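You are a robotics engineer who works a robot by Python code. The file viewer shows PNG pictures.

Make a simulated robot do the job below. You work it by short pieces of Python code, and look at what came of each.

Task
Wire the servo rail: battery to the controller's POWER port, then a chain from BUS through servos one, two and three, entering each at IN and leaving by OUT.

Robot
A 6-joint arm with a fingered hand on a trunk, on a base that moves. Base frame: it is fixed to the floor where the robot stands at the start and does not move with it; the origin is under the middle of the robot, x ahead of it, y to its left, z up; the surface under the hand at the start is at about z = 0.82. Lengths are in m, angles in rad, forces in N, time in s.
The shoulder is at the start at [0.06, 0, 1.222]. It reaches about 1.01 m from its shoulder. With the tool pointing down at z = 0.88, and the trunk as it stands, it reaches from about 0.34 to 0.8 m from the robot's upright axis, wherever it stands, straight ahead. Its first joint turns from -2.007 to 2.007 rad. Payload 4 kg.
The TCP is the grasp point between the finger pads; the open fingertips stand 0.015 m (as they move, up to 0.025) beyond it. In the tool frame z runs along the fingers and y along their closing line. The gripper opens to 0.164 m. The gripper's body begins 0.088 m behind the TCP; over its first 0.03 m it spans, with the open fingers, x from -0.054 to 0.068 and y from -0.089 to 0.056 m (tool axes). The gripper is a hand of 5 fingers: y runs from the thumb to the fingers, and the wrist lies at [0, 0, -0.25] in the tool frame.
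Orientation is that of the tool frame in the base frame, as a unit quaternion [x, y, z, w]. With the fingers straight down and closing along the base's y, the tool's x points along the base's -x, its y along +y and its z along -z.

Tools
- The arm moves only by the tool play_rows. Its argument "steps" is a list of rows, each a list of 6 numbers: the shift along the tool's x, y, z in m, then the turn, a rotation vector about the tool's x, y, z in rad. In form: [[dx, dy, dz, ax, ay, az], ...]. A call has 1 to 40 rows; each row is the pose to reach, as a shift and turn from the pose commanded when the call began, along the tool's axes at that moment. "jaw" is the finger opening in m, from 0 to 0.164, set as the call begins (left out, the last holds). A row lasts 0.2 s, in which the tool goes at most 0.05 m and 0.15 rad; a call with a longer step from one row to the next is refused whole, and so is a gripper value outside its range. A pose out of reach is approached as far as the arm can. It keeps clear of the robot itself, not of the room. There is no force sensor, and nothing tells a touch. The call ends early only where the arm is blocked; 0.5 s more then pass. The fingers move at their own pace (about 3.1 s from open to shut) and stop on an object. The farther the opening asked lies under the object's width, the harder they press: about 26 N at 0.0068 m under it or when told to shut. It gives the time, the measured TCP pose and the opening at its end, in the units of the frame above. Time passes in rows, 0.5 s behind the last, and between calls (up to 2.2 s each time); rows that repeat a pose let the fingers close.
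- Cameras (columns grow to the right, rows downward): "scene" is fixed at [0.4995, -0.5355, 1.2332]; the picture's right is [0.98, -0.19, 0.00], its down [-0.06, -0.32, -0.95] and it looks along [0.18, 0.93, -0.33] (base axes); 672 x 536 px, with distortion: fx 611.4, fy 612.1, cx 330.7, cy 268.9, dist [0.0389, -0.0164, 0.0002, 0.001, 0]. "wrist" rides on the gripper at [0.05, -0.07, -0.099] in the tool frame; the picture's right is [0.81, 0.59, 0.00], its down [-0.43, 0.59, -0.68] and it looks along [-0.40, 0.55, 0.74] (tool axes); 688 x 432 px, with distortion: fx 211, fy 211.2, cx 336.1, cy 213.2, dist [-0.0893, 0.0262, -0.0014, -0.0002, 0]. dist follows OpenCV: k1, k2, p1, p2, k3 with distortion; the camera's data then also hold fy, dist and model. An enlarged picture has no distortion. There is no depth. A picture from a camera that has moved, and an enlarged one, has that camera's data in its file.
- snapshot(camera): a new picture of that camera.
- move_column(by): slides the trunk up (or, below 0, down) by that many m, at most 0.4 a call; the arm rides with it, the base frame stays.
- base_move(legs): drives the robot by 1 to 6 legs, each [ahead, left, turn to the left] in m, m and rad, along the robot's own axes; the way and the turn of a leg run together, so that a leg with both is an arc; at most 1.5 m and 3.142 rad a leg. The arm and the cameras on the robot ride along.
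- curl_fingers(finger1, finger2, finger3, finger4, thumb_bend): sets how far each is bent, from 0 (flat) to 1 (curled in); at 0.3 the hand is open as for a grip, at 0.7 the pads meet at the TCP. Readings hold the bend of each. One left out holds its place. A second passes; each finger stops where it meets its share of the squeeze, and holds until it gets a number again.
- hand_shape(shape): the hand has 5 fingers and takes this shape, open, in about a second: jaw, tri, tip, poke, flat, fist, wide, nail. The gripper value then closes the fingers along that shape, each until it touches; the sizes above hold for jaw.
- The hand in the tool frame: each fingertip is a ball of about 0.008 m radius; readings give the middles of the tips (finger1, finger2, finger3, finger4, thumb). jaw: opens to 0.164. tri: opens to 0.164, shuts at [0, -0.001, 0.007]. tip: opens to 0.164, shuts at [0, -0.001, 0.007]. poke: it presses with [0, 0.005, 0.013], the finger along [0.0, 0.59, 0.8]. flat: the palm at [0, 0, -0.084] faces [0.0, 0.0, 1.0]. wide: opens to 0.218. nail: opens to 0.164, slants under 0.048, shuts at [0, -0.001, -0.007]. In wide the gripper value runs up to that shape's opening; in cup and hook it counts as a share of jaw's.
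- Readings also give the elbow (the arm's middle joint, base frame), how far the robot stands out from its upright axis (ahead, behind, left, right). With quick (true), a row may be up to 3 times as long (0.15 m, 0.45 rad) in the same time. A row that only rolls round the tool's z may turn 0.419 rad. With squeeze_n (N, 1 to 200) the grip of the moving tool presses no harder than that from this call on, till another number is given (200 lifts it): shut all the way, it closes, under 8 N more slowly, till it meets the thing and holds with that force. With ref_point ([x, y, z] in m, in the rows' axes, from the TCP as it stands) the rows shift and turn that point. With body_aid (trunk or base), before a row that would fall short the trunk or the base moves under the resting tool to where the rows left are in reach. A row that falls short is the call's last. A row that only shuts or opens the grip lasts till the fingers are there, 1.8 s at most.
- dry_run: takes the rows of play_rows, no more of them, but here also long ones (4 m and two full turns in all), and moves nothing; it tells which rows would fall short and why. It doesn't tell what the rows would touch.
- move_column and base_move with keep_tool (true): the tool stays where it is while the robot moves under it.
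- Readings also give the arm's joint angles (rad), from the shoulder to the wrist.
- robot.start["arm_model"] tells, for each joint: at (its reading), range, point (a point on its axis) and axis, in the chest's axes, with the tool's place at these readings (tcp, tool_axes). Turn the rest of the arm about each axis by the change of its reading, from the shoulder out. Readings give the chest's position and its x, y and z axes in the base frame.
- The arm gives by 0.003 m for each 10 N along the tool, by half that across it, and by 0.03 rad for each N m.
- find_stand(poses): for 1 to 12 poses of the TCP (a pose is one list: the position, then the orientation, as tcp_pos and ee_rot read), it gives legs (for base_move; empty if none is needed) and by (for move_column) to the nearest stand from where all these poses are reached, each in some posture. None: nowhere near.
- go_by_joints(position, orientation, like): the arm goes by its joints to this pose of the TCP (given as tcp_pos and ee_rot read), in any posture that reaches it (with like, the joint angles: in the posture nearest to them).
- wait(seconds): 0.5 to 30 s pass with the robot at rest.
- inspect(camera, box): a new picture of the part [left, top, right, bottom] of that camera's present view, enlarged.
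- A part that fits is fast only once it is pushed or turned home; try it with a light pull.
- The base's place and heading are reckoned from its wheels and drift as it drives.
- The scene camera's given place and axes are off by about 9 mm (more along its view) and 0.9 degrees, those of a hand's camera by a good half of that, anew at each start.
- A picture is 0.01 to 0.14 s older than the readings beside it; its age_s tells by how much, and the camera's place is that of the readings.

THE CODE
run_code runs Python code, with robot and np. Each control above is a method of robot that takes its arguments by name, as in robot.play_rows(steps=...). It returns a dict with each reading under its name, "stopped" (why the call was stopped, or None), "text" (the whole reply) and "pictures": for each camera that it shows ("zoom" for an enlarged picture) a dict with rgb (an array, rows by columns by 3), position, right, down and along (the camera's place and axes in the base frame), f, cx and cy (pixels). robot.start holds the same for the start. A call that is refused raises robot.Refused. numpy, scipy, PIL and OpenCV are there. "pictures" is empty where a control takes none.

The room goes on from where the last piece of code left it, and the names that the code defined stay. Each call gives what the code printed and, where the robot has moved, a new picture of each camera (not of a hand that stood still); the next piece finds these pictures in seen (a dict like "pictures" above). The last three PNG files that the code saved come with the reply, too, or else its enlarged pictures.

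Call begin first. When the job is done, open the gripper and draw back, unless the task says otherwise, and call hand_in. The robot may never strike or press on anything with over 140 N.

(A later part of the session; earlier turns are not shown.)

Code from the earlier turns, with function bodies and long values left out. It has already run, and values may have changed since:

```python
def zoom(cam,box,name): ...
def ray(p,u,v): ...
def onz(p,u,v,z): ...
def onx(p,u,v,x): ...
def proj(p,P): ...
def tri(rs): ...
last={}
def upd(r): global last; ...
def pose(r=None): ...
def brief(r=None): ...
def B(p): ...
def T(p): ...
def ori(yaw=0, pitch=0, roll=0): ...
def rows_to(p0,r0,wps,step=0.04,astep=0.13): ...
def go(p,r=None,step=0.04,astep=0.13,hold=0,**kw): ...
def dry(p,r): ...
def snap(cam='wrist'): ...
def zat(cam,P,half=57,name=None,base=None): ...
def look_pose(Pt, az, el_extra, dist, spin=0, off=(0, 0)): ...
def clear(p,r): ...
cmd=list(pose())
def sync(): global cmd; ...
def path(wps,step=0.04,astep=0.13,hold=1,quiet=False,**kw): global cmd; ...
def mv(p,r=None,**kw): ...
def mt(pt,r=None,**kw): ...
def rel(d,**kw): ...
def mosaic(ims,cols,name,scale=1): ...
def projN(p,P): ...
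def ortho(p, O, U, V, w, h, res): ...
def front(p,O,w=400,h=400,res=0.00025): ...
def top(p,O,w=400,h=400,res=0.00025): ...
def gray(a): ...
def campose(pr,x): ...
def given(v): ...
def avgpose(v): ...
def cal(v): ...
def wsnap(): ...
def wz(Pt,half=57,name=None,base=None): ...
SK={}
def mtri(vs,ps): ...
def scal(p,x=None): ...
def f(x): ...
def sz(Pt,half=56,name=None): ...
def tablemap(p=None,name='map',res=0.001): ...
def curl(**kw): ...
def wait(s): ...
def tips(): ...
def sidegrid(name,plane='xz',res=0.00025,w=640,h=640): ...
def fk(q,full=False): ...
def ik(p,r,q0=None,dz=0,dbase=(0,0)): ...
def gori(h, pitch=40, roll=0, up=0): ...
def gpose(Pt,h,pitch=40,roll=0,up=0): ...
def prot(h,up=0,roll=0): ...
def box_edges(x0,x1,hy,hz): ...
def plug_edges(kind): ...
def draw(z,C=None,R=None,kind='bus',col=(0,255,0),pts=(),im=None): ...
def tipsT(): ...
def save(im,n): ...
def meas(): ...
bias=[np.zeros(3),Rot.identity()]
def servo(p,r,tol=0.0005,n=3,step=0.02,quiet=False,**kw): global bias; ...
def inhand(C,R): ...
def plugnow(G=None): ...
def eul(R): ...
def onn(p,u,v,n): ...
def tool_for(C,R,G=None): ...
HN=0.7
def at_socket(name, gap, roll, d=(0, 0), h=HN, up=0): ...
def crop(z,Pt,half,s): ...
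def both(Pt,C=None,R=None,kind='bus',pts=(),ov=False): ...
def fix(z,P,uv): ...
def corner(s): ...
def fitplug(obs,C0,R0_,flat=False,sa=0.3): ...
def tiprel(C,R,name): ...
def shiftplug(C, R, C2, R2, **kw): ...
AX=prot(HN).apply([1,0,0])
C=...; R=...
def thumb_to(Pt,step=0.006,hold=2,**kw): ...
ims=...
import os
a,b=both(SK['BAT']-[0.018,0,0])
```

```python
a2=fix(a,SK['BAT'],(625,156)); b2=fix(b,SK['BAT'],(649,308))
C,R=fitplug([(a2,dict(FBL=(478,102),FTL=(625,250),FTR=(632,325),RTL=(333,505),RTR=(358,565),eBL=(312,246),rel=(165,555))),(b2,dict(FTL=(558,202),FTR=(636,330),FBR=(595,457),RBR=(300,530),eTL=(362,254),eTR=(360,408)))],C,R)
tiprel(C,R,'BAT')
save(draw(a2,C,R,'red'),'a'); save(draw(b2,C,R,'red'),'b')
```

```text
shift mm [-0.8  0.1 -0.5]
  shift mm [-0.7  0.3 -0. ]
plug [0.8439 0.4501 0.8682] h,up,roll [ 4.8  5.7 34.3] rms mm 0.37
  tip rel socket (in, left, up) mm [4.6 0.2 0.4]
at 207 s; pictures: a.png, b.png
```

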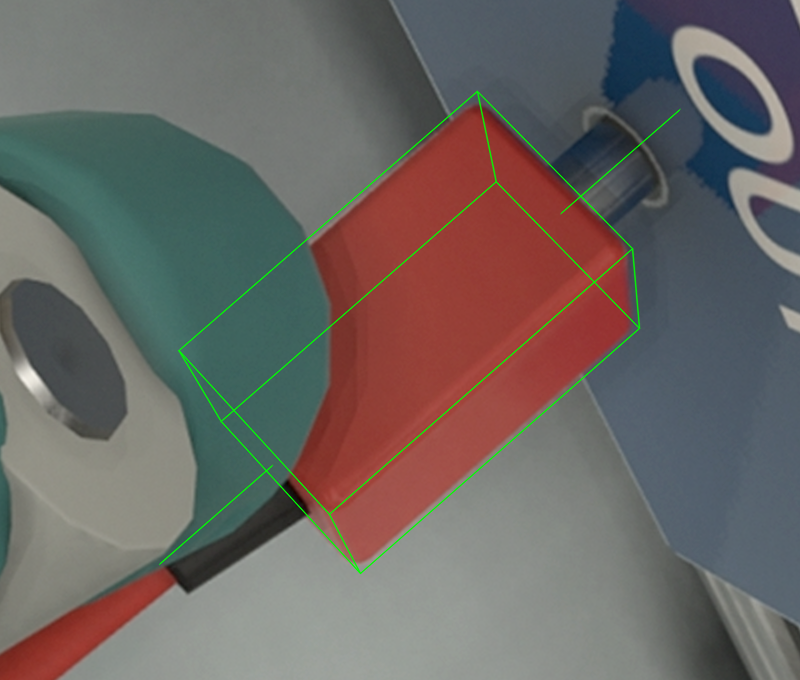

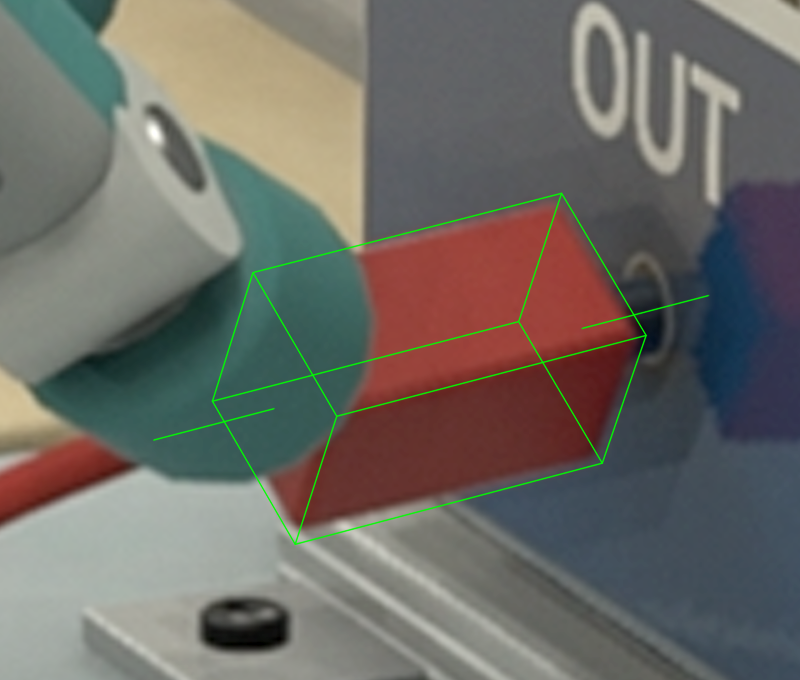

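```python
Cg=C+R.apply([-0.003,0,0])
curl(thumb_bend=0.60,finger3=0.60)
p,r=gpose(Cg+[-0.006,0,0.022],3,46,10); mv(p,r,step=0.006,astep=0.05)
p,r=gpose(Cg,3,46,10); print(np.array([T(p+r.apply(x)) for x in last['fingertips']]))
servo(p,r,step=0.005)
curl(thumb_bend=0.655,finger3=0.655); tips()
curl(thumb_bend=0.68,finger3=0.76); tips()
print(R.inv().apply(tipsT()[[2,4]]-C)*1000)
a,b=both(SK['BAT']-[0.018,0,0])
```

```text
at [0.8336 0.4496 0.8964] err mm [ 0.2  1.2 -1.6] deg [-0.21  0.03 -0.22] w 0.0972
[[0.894  0.5057 0.9606]
 [0.9024 0.3715 0.9374]
 [0.8396 0.4237 0.8601]
 [0.8197 0.4399 0.9233]
 [0.8378 0.4768 0.8704]]
  pinch at [0.8417 0.4508 0.8672] err mm [ 0.7  1.  -0.7] deg [-0.13 -0.35 -0.05] its 3 bias [-0.2  0.2 -0.4]
bend [0.08, 0.07, 0.65, 1.0, 0.65] w 0.0984
[[109.7 -36.2  -9.8]
 [ 68.7  94.   -9.2]
 [-10.5  15.5   6.5]
 [ 19.8   5.4 -47.6]
 [  0.  -17.7   7.7]]
bend [0.08, 0.07, 0.67, 1.0, 0.67] w 0.0995
[[109.7 -36.2  -9.8]
 [ 68.7  94.   -9.2]
 [ -4.4  13.1   5.7]
 [ 19.8   5.4 -47.6]
 [  0.1 -10.9   5.2]]
[[ -1.4468 -11.0871   8.5321]
 [ -2.9594  10.3178  -3.1317]]
at 216 s; pictures: scene, wrist, a.png, b.png
```

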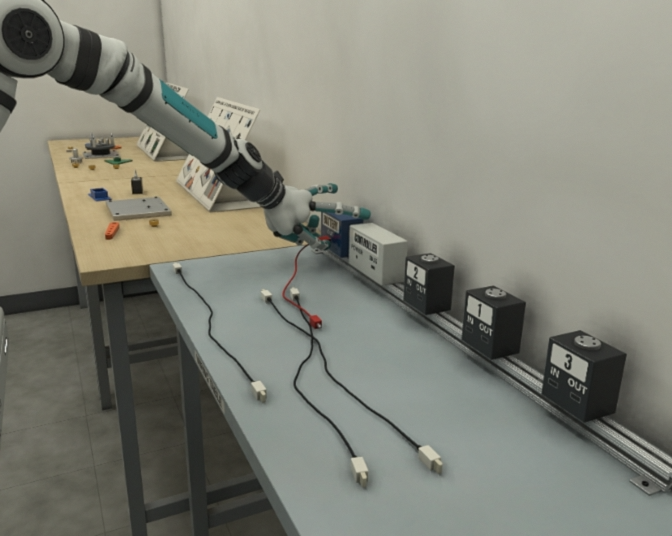

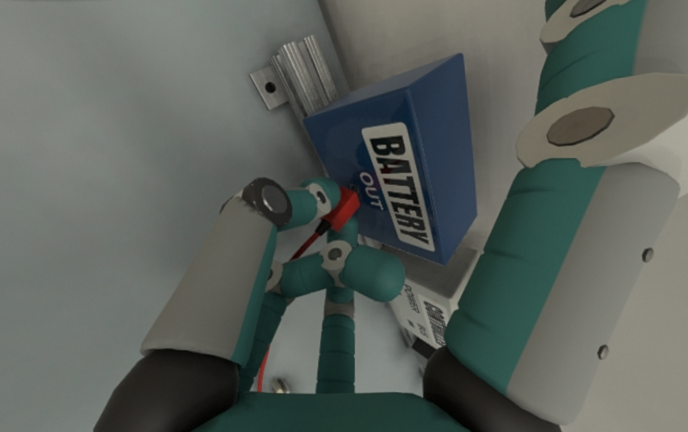

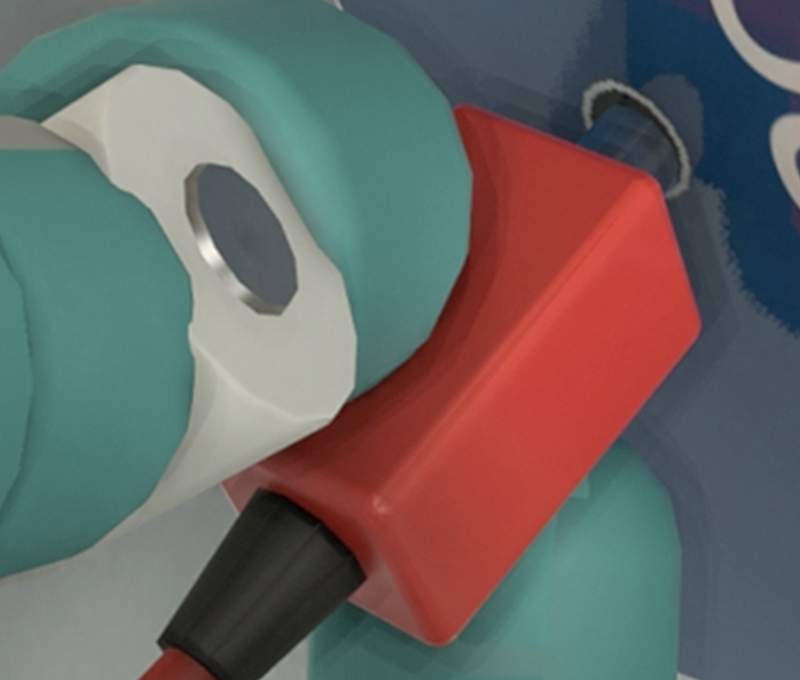

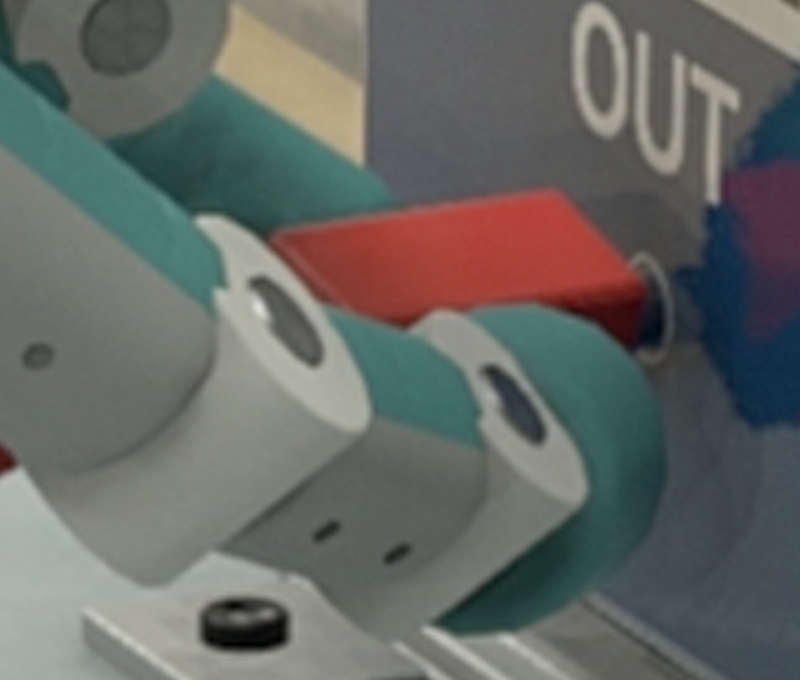

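```python
a2=fix(a,SK['BAT'],(636,138)); b2=fix(b,SK['BAT'],(649,308))
C,R=fitplug([(a2,dict(FBL=(460,101),FTL=(655,175),FTR=(702,330),RTL=(378,508),RTR=(445,650),eBL=(222,484))),(b2,dict(FTL=(556,187),FTR=(646,285),RTL=(268,236),eTR=(390,320)))],C,R)
tiprel(C,R,'BAT'); print(R.inv().apply(tipsT()[[2,4]]-C)*1000)
save(draw(a2,C,R,'red'),'a'); save(draw(b2,C,R,'red'),'b')
```

```text
shift mm [-0.7 -0.2 -0.4]
  shift mm [-0.7  0.3 -0. ]
plug [0.8442 0.4473 0.8707] h,up,roll [12.5 -2.8 13.5] rms mm 1.1
  tip rel socket (in, left, up) mm [ 4.5  0.3 -0.4]
[[ -2.8968 -10.9907   0.6282]
 [ -1.5174  13.1524  -2.7933]]
at 216 s; pictures: a.png, b.png
```

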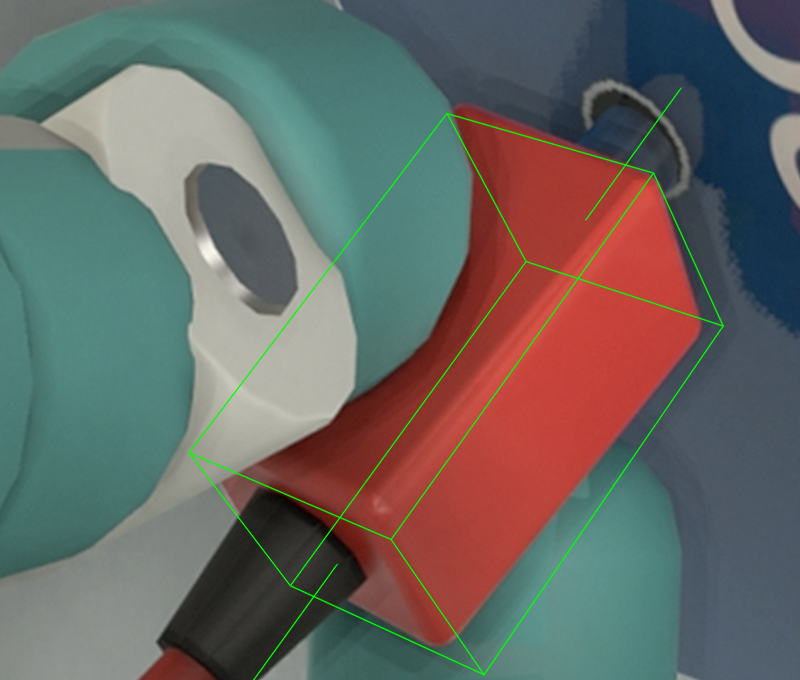

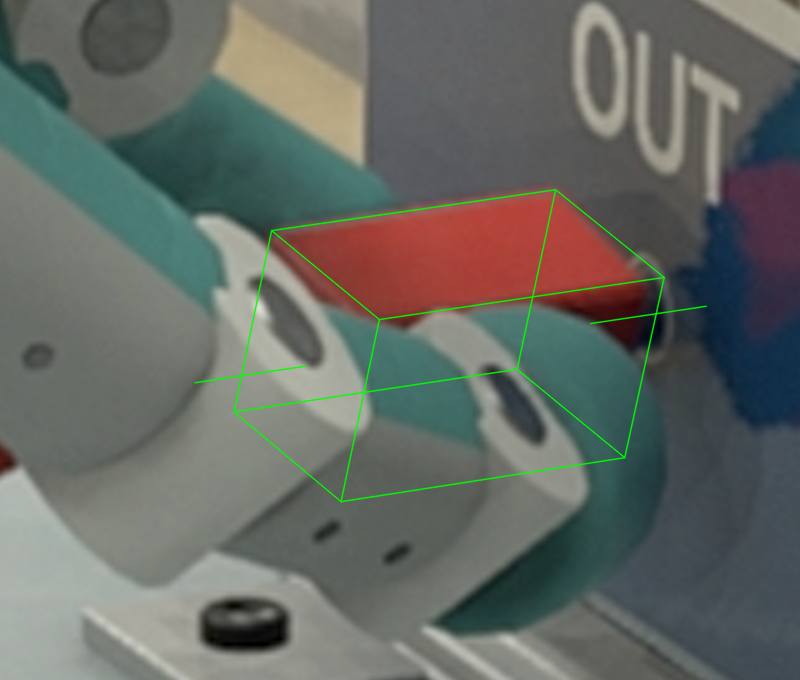

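```python
def corner(s):
    if s=='ball': return np.array([0.0194,0,0])
    if s=='tip': return np.array([0.022,0,0])
    if s=='rel': return np.array([-0.0213,0,0])
    if s[0]=='b': return np.array([0.0215,0.0021*(1 if s[2]=='L' else -1),0.0055*(1 if s[1]=='T' else -1)])
    return np.array([0.0115*(1 if s[0]=='F' else -1),0.0061*(1 if s[2]=='L' else -1),0.0066*(1 if s[1]=='T' else -1)])
C,R=fitplug([(a2,dict(FBL=(460,101),FTL=(655,175),FTR=(702,330),RTL=(378,508),RTR=(445,650),eBL=(222,484))),(b2,dict(FTL=(556,187),FTR=(646,285),RTL=(268,236),eTR=(390,320)))],C,R)
d=tiprel(C,R,'BAT')
C2,R2=at_socket('BAT',-0.0045,eul(R)[2])
shiftplug(C,R,C2,R2,step=0.001,astep=0.03,hold=2)
ims=[]
def pushlog(n,dn,name,off=0.016):
    global a,b
    ims=[]
    for k in range(n):
        if k or dn[0]: rel(AX*dn[min(k,len(dn)-1)],step=0.001,hold=2,quiet=True)
        pm,rm=meas(); print(k,'err',np.round(T(pm-cmd[0]-bias[0])*1000,1),'tips',np.round(np.array(last['fingertips'])[[2,4]].ravel()*1000,1))
        a,b=both(SK[name]-[off,0,0]); ims+=[a['rgb'],b['rgb']]
    os.remove('a.png'); os.remove('b.png')
    mosaic(ims,4 if n>2 else 2,'m',0.45 if n>2 else 0.7)
pushlog(4,[0,0.002],'BAT')
```

```text
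plug [0.8443 0.4475 0.8709] h,up,roll [12.5 -2.2 14.2] rms mm 1.0
  tip rel socket (in, left, up) mm [4.5 0.5 0. ]
  at [0.8382 0.4521 0.8756] err mm [-0.8 -0.9  0.2] deg [-0.   -0.    0.05] w 0.0997
0 err [ 0.3 -0.6  0.4] tips [-5.  15.1  8.8 -0.4 -8.5  3.5]
1 err [-1.7 -0.2 -1.5] tips [-5.  15.1  8.8 -0.4 -8.5  3.5]
2 err [-1.7  0.5 -1.2] tips [-5.8 15.8  8.5  0.  -7.3  1.9]
3 err [-3.3 -0.8 -0.7] tips [-5.8 15.8  8.5 -0.5 -6.2  2.2]
at 221 s; pictures: scene, wrist, m.png
```

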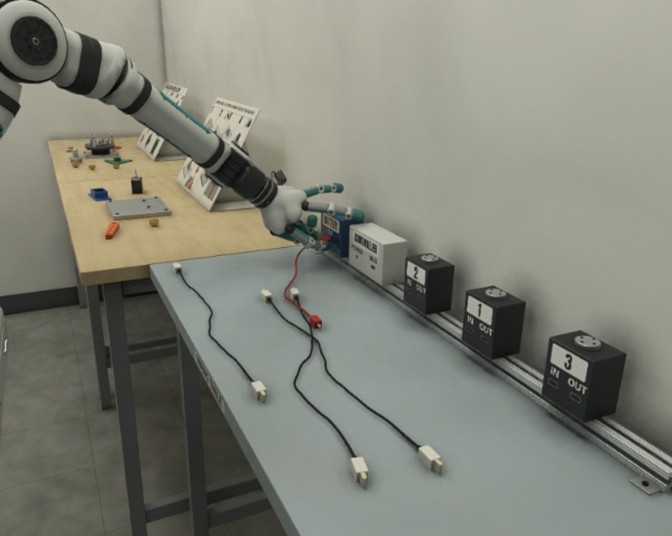

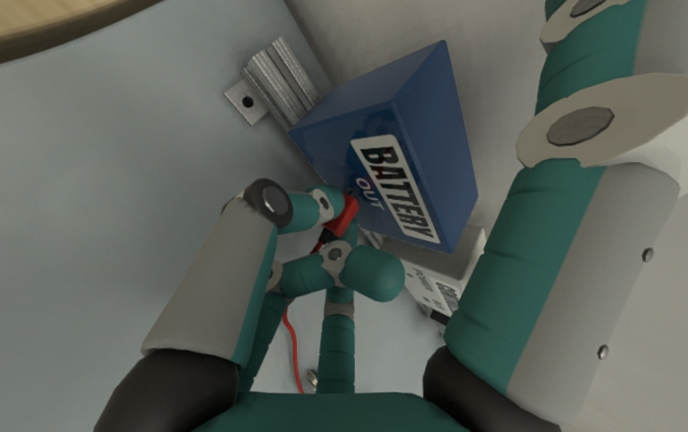

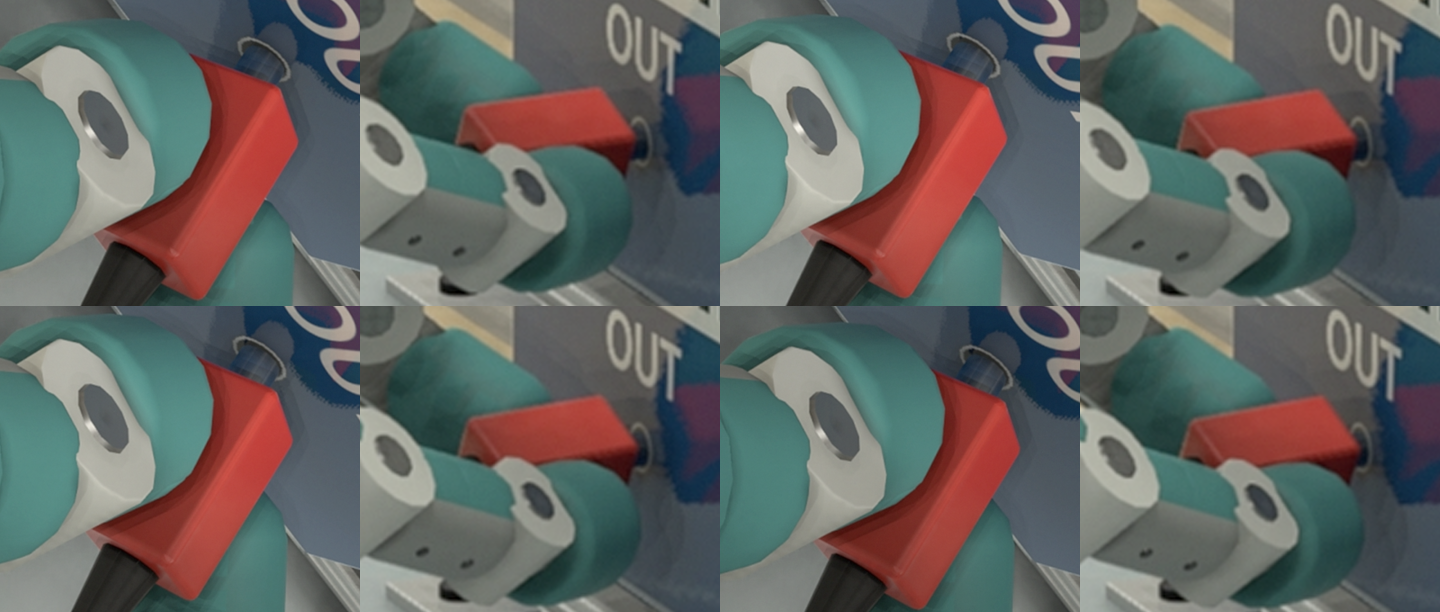

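```python
print(tipsT()); tips()
a,b=both(SK['BAT']-[0.016,0,0])
```

```text
[[0.9021 0.4974 0.9615]
 [0.8845 0.3642 0.9376]
 [0.8442 0.4359 0.8654]
 [0.8178 0.4477 0.9208]
 [0.8414 0.4582 0.8722]]
bend [0.08, 0.07, 0.65, 1.0, 0.67] w 0.1
[[109.7 -36.2  -9.8]
 [ 68.7  94.   -9.2]
 [ -5.8  15.8   8.5]
 [ 19.8   5.4 -47.6]
 [ -0.5  -6.2   2.2]]
at 221 s; pictures: a.png, b.png
```

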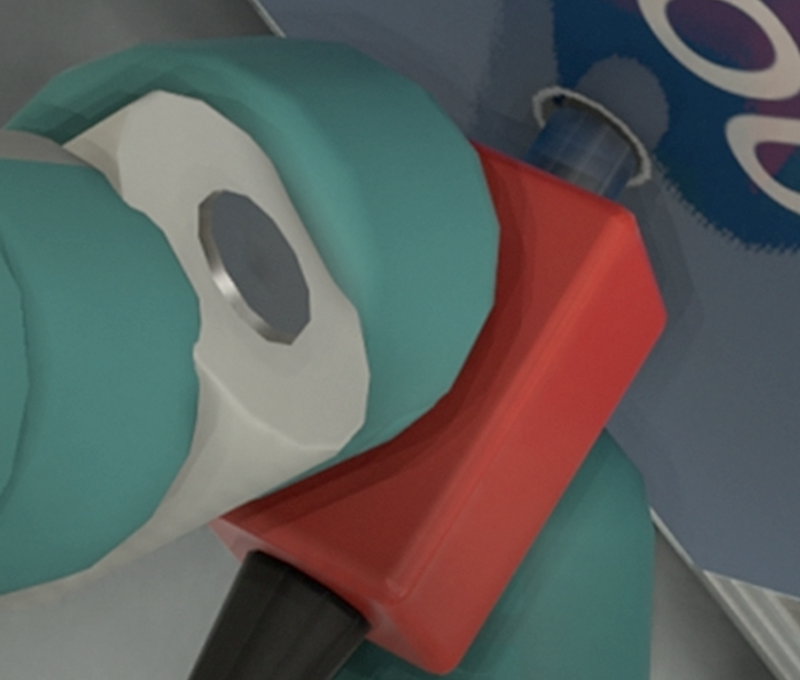

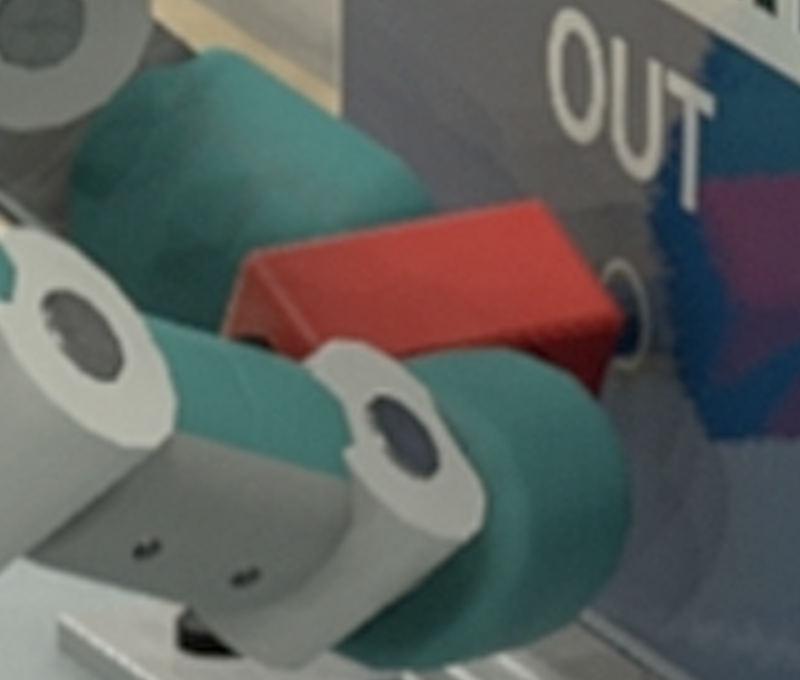

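```python
a2=fix(a,SK['BAT'],(592,138)); b2=fix(b,SK['BAT'],(624,314))
oa=dict(FTL=(630,207),FTR=(668,318),RTL=(396,600),RTR=(447,679),RBL=(208,521),ax=(575,178))
ob=dict(FTL=(541,199),FTR=(622,315),RTL=(248,254),eTR=(420,353))
C,R=fitplug([(a2,oa),(b2,ob)],C,R); tiprel(C,R,'BAT'); print(R.inv().apply(tipsT()[[2,4]]-C)*1000)
Ca,Ra=fitplug([(a2,oa)],C,R); tiprel(Ca,Ra,'BAT')
save(draw(a2,C,R,'red'),'a'); save(draw(b2,C,R,'red'),'b')
zw=wz(SK['BAT']+[0,0,0.02],150); 
E=[[0.8617,0.3984,0.924],[0.8617,0.3984,0.8465]]
save(front(zw,SK['BAT']+[0,0,0.015],500,400,0.00025),'c')
```

```text
shift mm [-0.1  1.3 -1. ]
  shift mm [-0.7  0.3  0.1]
plug [0.8442 0.4488 0.8697] h,up,roll [ 8.5  0.4 25.2] rms mm 0.47
  tip rel socket (in, left, up) mm [ 4.8  0.3 -0.1]
[[ -1.894  -13.4241   1.5116]
 [ -1.3051   9.8154  -1.859 ]]
plug [0.8443 0.4485 0.8694] h,up,roll [ 8.6  0.3 24.9] rms mm 0.59
  tip rel socket (in, left, up) mm [ 4.8  0.  -0.5]
at 221 s; pictures: a.png, b.png, c.png
```

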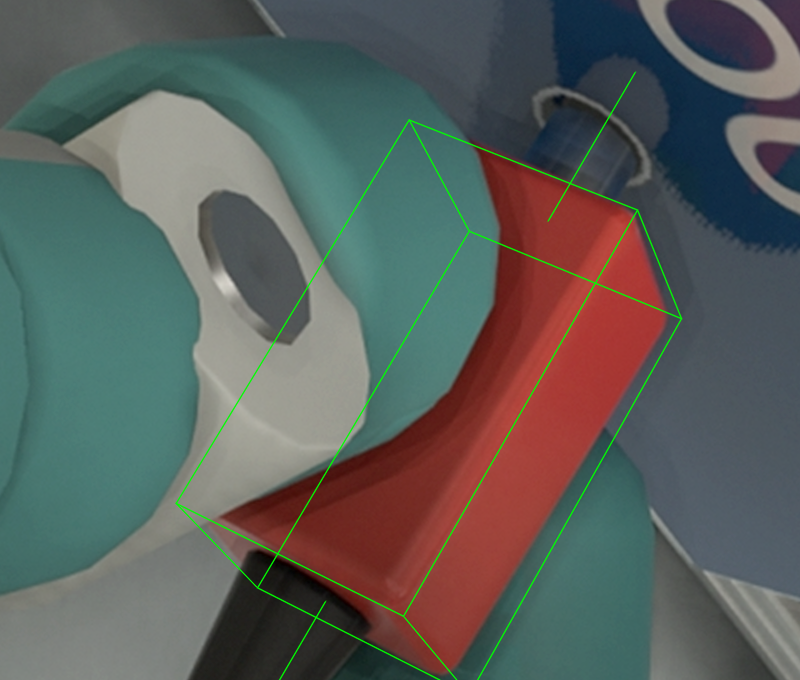

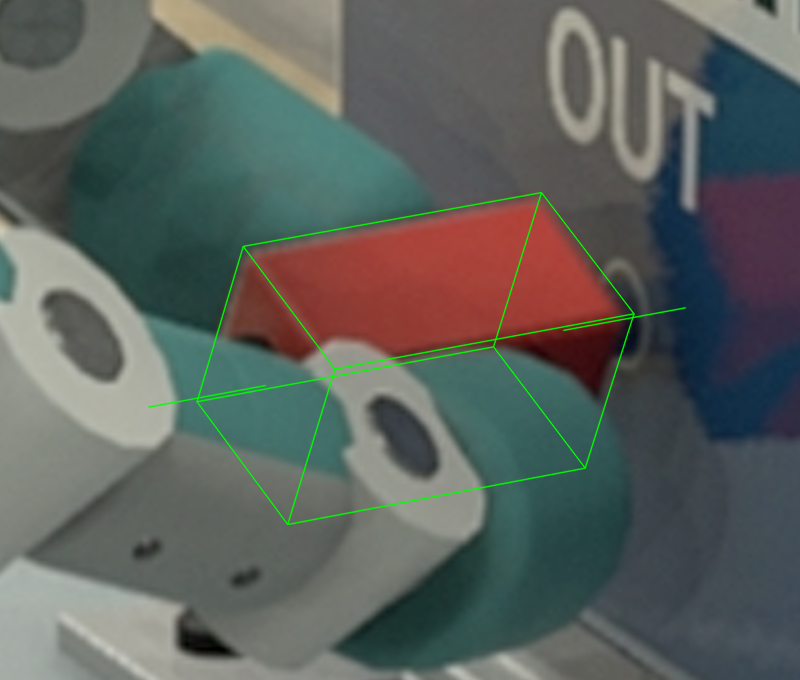

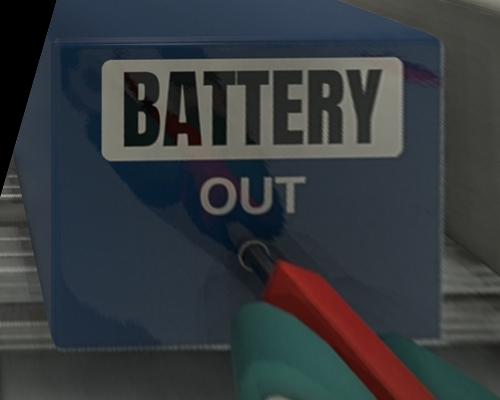

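```python
def plug_edges(kind):
    E=box_edges(-0.012,0.012,0.0062,0.0067)
    E+=box_edges(0.012,0.0218,0.0023,0.0058) if kind=='bus' else [(np.array([0.012,0,0]),np.array([0.022,0,0]))]
    E+=[(np.array([-0.012,0,0]),np.array([-0.0213,0,0]))]
    return E
def corner(s):
    if s=='ball': return np.array([0.0194,0,0])
    if s=='tip': return np.array([0.022,0,0])
    if s=='rel': return np.array([-0.0213,0,0])
    if s[0]=='b': return np.array([0.0213,0.0021*(1 if s[2]=='L' else -1),0.0055*(1 if s[1]=='T' else -1)])
    return np.array([0.0116*(1 if s[0]=='F' else -1),0.0059*(1 if s[2]=='L' else -1),0.0064*(1 if s[1]=='T' else -1)])
def seq(moves,name,off=0.016):
    global a,b
    ims=[]
    for k,d in enumerate(moves):
        rel(prot(HN).apply(np.array(d)/1000),step=0.001,hold=2,quiet=True)
        pm,rm=meas(); print(k,'err',np.round(T(pm-cmd[0]-bias[0])*1000,1),'tips',np.round(np.array(last['fingertips'])[[2,4]].ravel()*1000,1))
        a,b=both(SK[name]-[off,0,0]); ims+=[a['rgb'],b['rgb']]
    n=len(moves)
    if n>1:
        os.remove('a.png'); os.remove('b.png')
        mosaic(ims,4 if n>2 else 2,'m',0.45 if n>2 else 0.7)
seq([(0,2,0),(0,2,0)],'BAT')
```

```text
0 err [-2.   0.4 -1.4] tips [-6.8 16.5  8.  -0.5 -6.2  2.2]
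1 err [-1.8  1.4  0.3] tips [-8.1 16.3  8.9 -0.1 -5.3  1.1]
at 223 s; pictures: scene, wrist, m.png
```

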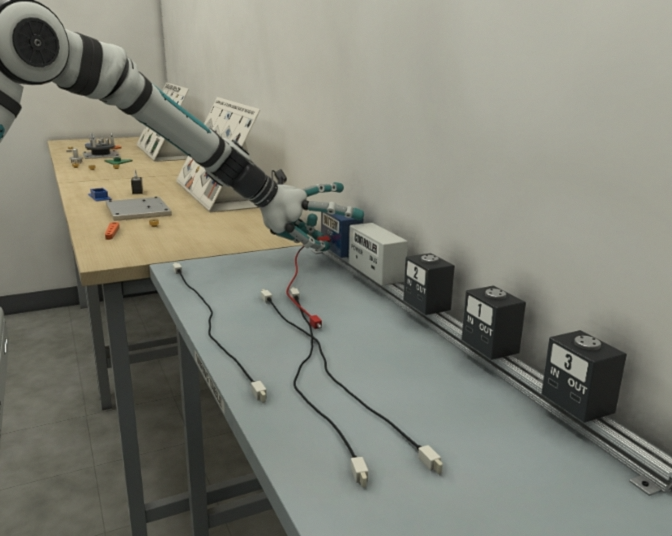

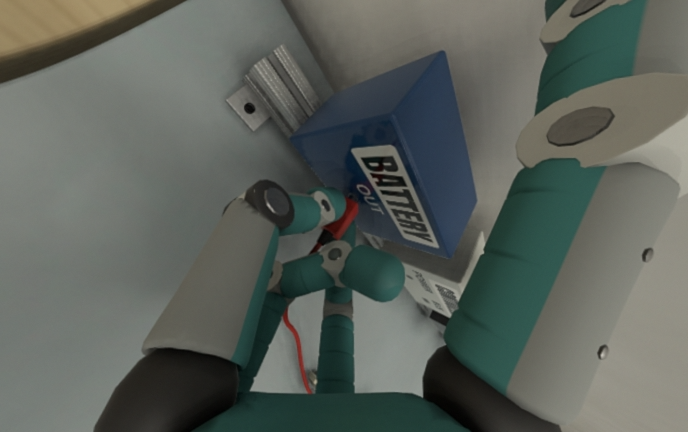

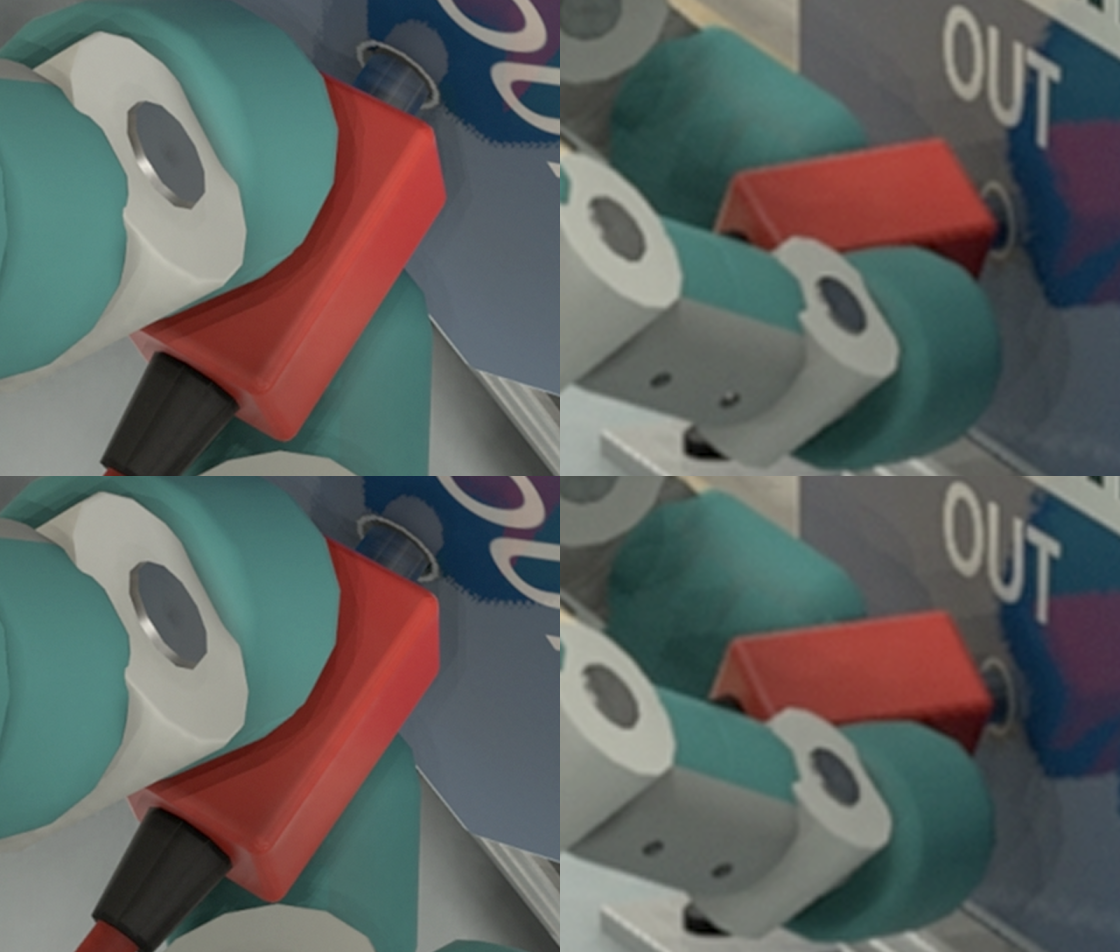

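```python
seq([(2,0.5,0),(2,0,0)],'BAT'); print(tipsT())
```

```text
0 err [-2.7  0.6  0.1] tips [-8.6 16.8  9.1  0.5 -3.8  0.8]
1 err [-3.2 -0.1 -1.8] tips [-8.9 16.5  8.6  0.5 -3.8  0.8]
[[0.9072 0.5029 0.9597]
 [0.8886 0.3697 0.9364]
 [0.8465 0.4405 0.8618]
 [0.8223 0.4537 0.9196]
 [0.8456 0.4615 0.8727]]
at 225 s; pictures: scene, wrist, m.png
```

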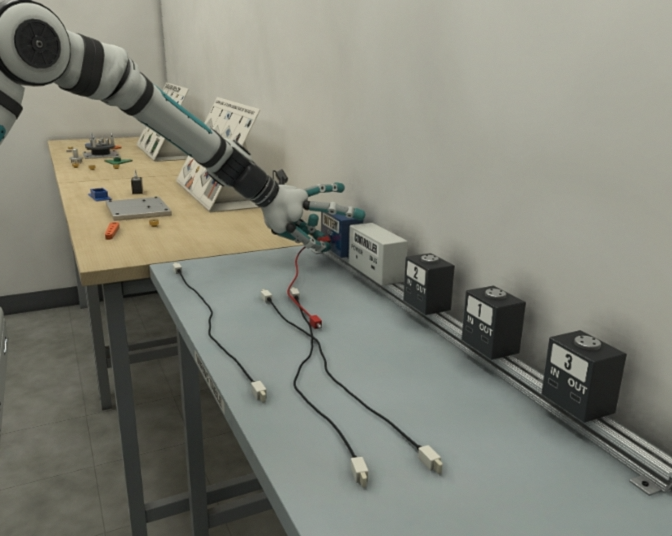

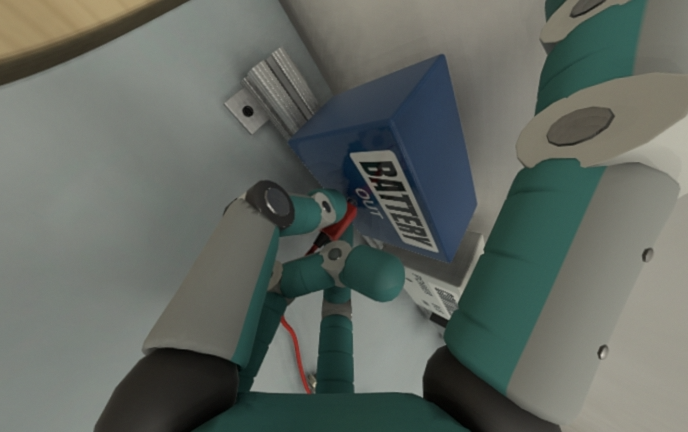

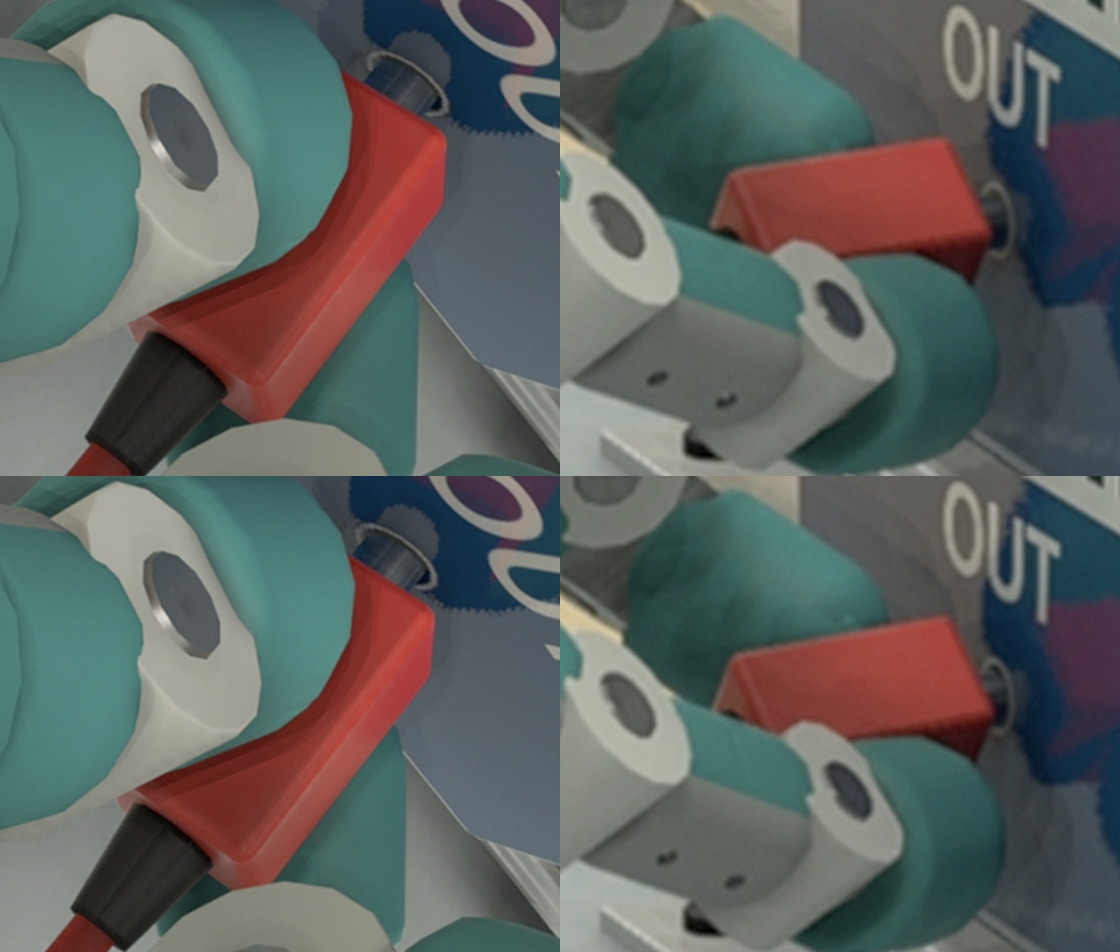

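```python
f7=lambda u,v:(u/0.7,(v-476)/0.7); g7=lambda u,v:((u-560)/0.7,(v-476)/0.7)
a2=fix(a,SK['BAT'],f7(396,556)); b2=fix(b,SK['BAT'],(624,314))
oa=dict(FTL=f7(433,613),FTR=f7(430,672),RTL=f7(247,856),RBL=f7(118,797),rel=f7(100,932),ax=f7(385,568))
ob=dict(FTL=g7(948,616),FTR=g7(993,710),RTL=g7(731,656),eTR=g7(880,736))
C,R=fitplug([(a2,oa),(b2,ob)],C,R); tiprel(C,R,'BAT'); print(R.inv().apply(tipsT()[[2,4]]-C)*1000)
rel(-AX*0.003,step=0.001,hold=2)
save(draw(a2,C,R,'red'),'a'); save(draw(b2,C,R,'red'),'b')
```

```text
shift mm [-0.1 -0.1  0. ]
  shift mm [-0.7  0.3  0.1]
plug [0.845  0.451  0.8692] h,up,roll [ 2.9  3.1 37.2] rms mm 0.65
  tip rel socket (in, left, up) mm [5.7 0.4 0.4]
[[  0.5971 -13.0094   0.4372]
 [  1.3294  10.3342  -3.5418]]
  at [0.8447 0.4586 0.8746] err mm [-1.2  0.9 -0.8] deg [-0.04  0.26 -0.11] w 0.1005
at 227 s; pictures: scene, wrist, a.png, b.png
```

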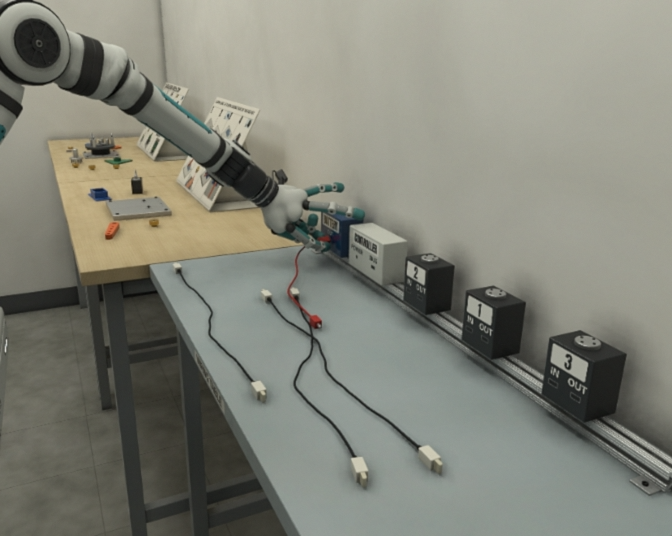

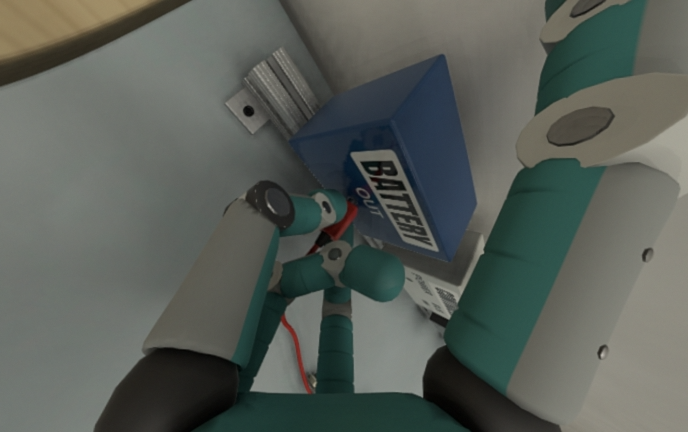

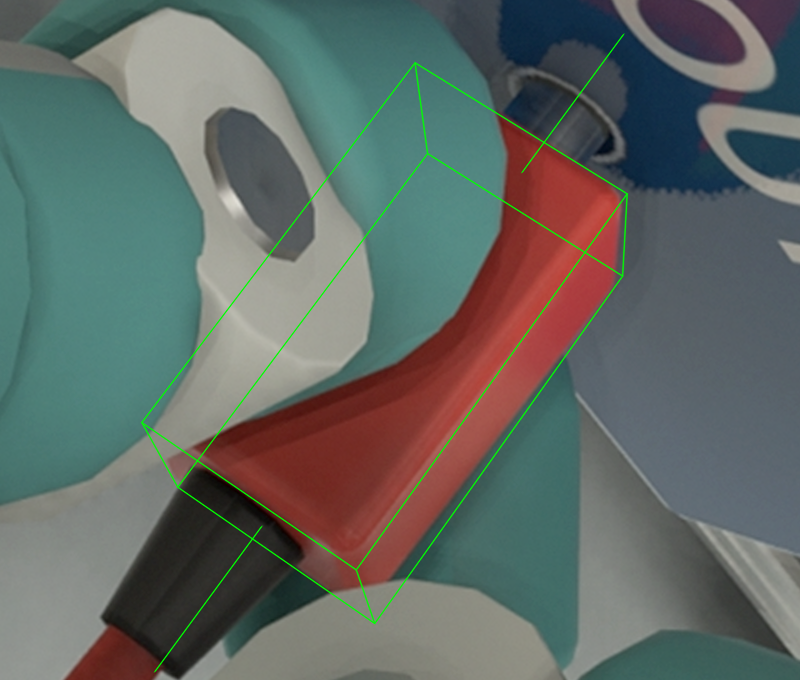

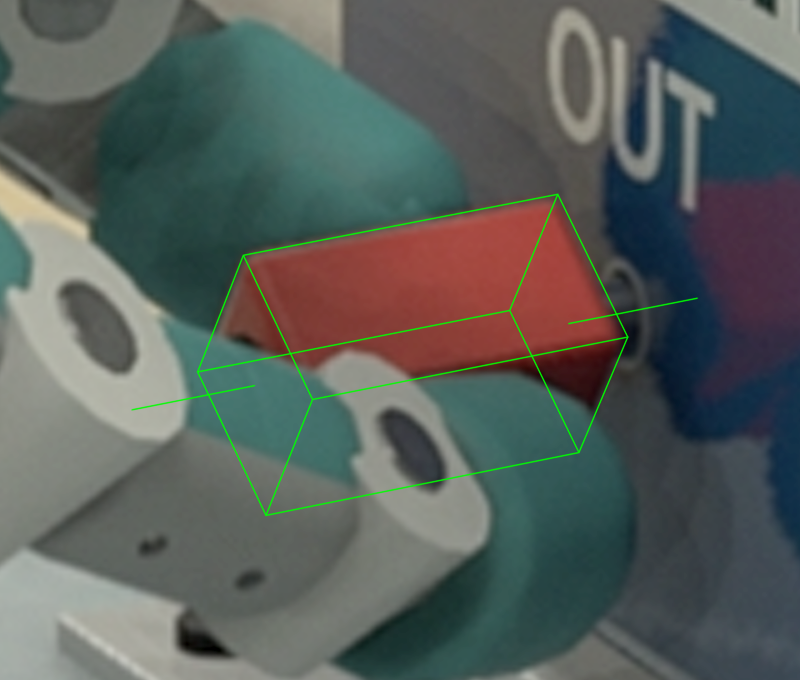

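```python
rel(-AX*0.001,step=0.001,hold=1)
curl(thumb_bend=0.62,finger3=0.62); tips()
Pc=SK['BAT']+AX*(0.005-0.034-0.0105)+[0,0,-0.001]
servo(*gpose(Pc,HN,46,6),step=0.004)
a,b=both(SK['BAT']-[0.026,0,0]); save(a['rgb'],'a0')
curl(thumb_bend=0.70,finger3=0.74); tips(); print(tipsT()[[2,4]]-SK['BAT'])
a,b=both(SK['BAT']-[0.026,0,0])
```

```text
at [0.8446 0.4586 0.8746] err mm [-0.3  1.  -0.8] deg [-0.04  0.26 -0.11] w 0.1005
bend [0.08, 0.07, 0.62, 1.0, 0.62] w 0.0975
[[109.7 -36.2  -9.8]
 [ 68.7  94.   -9.2]
 [-14.8  20.6   7.9]
 [ 19.8   5.4 -47.6]
 [ -0.3 -24.5   6. ]]
  pinch at [0.8212 0.451  0.8687] err mm [-0.5 -0.3 -0.3] deg [ 0.17  0.29 -0.06] its 3 bias [ 0.1  0.7 -0.4]
bend [0.08, 0.07, 0.72, 1.0, 0.7] w 0.0998
[[109.7 -36.2  -9.8]
 [ 68.7  94.   -9.2]
 [ -3.2   4.7   4.2]
 [ 19.8   5.4 -47.6]
 [  0.6 -10.1   7.3]]
[[-0.0407 -0.0067  0.0021]
 [-0.0393  0.0088  0.0009]]
at 233 s; pictures: scene, wrist, a0.png, a.png, b.png
```

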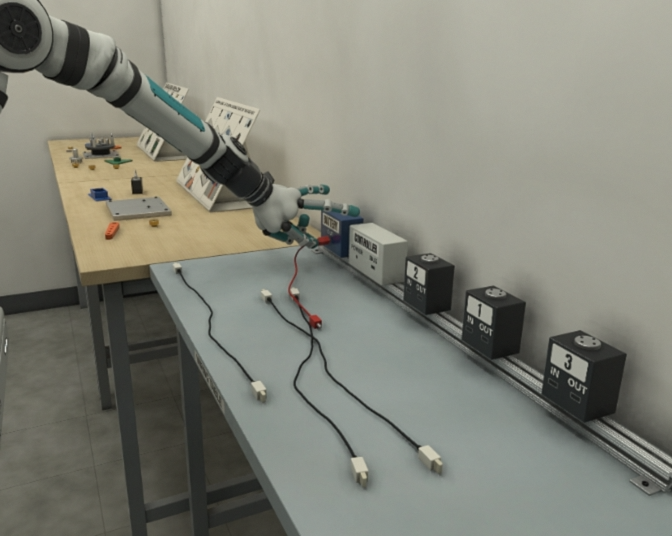

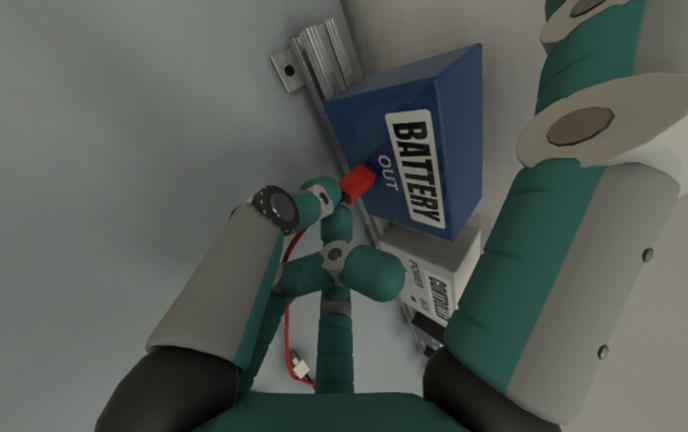

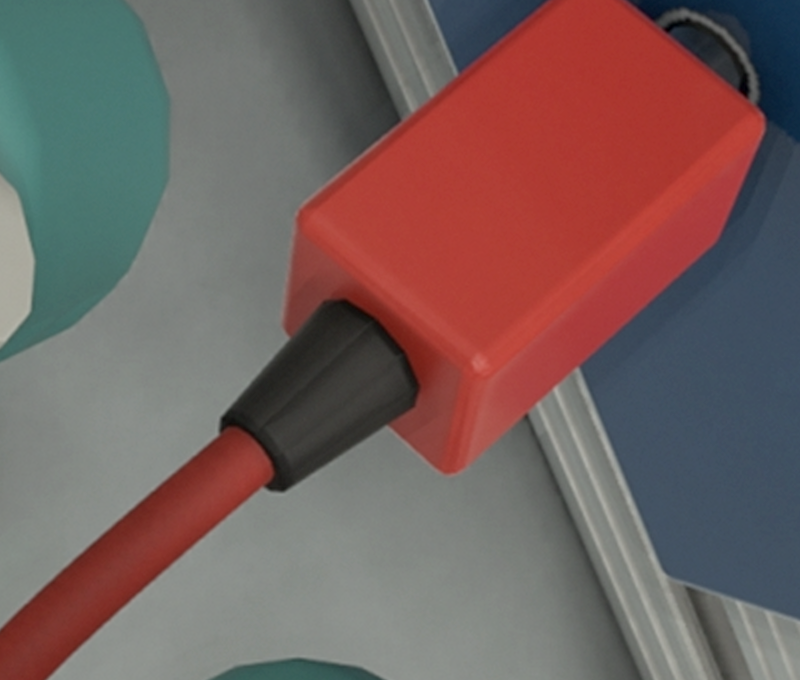

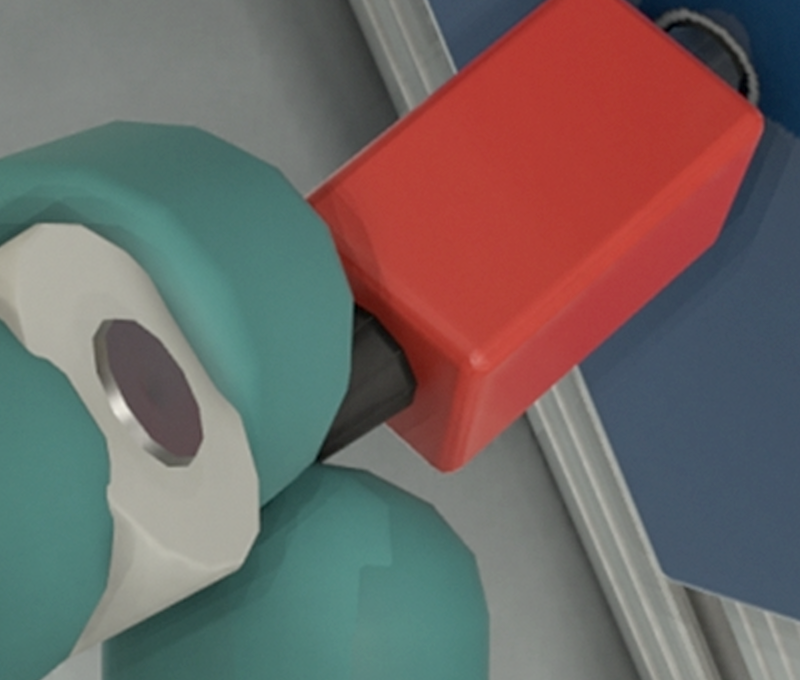

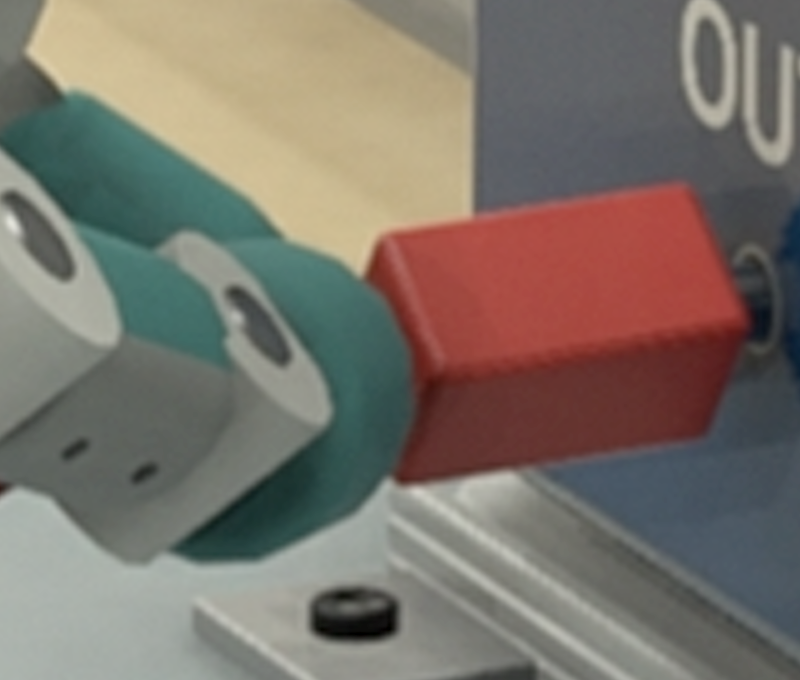

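```python
seq([(4,0,0),(2.5,0,0),(2,0,0),(2,0,0)],'BAT',0.02); print(tipsT()[[2,4]]-SK['BAT'])
```

```text
0 err [-2.8 -0.9 -0.5] tips [ -2.9   2.9   3.4   0.6 -10.1   7.3]
1 err [-4.   0.1  0.1] tips [-2.6  4.7  3.8 -0.4 -7.3  6.9]
2 err [-4.6 -0.6 -1.1] tips [-1.9  5.6  4.4 -0.4 -7.3  6.9]
3 err [-2.9 -1.6  1.9] tips [ -4.1   2.7   2.9   0.5 -10.2   6.7]
[[-0.0336 -0.0064  0.0045]
 [-0.0308  0.0074  0.0035]]
at 238 s; pictures: scene, wrist, m.png
```

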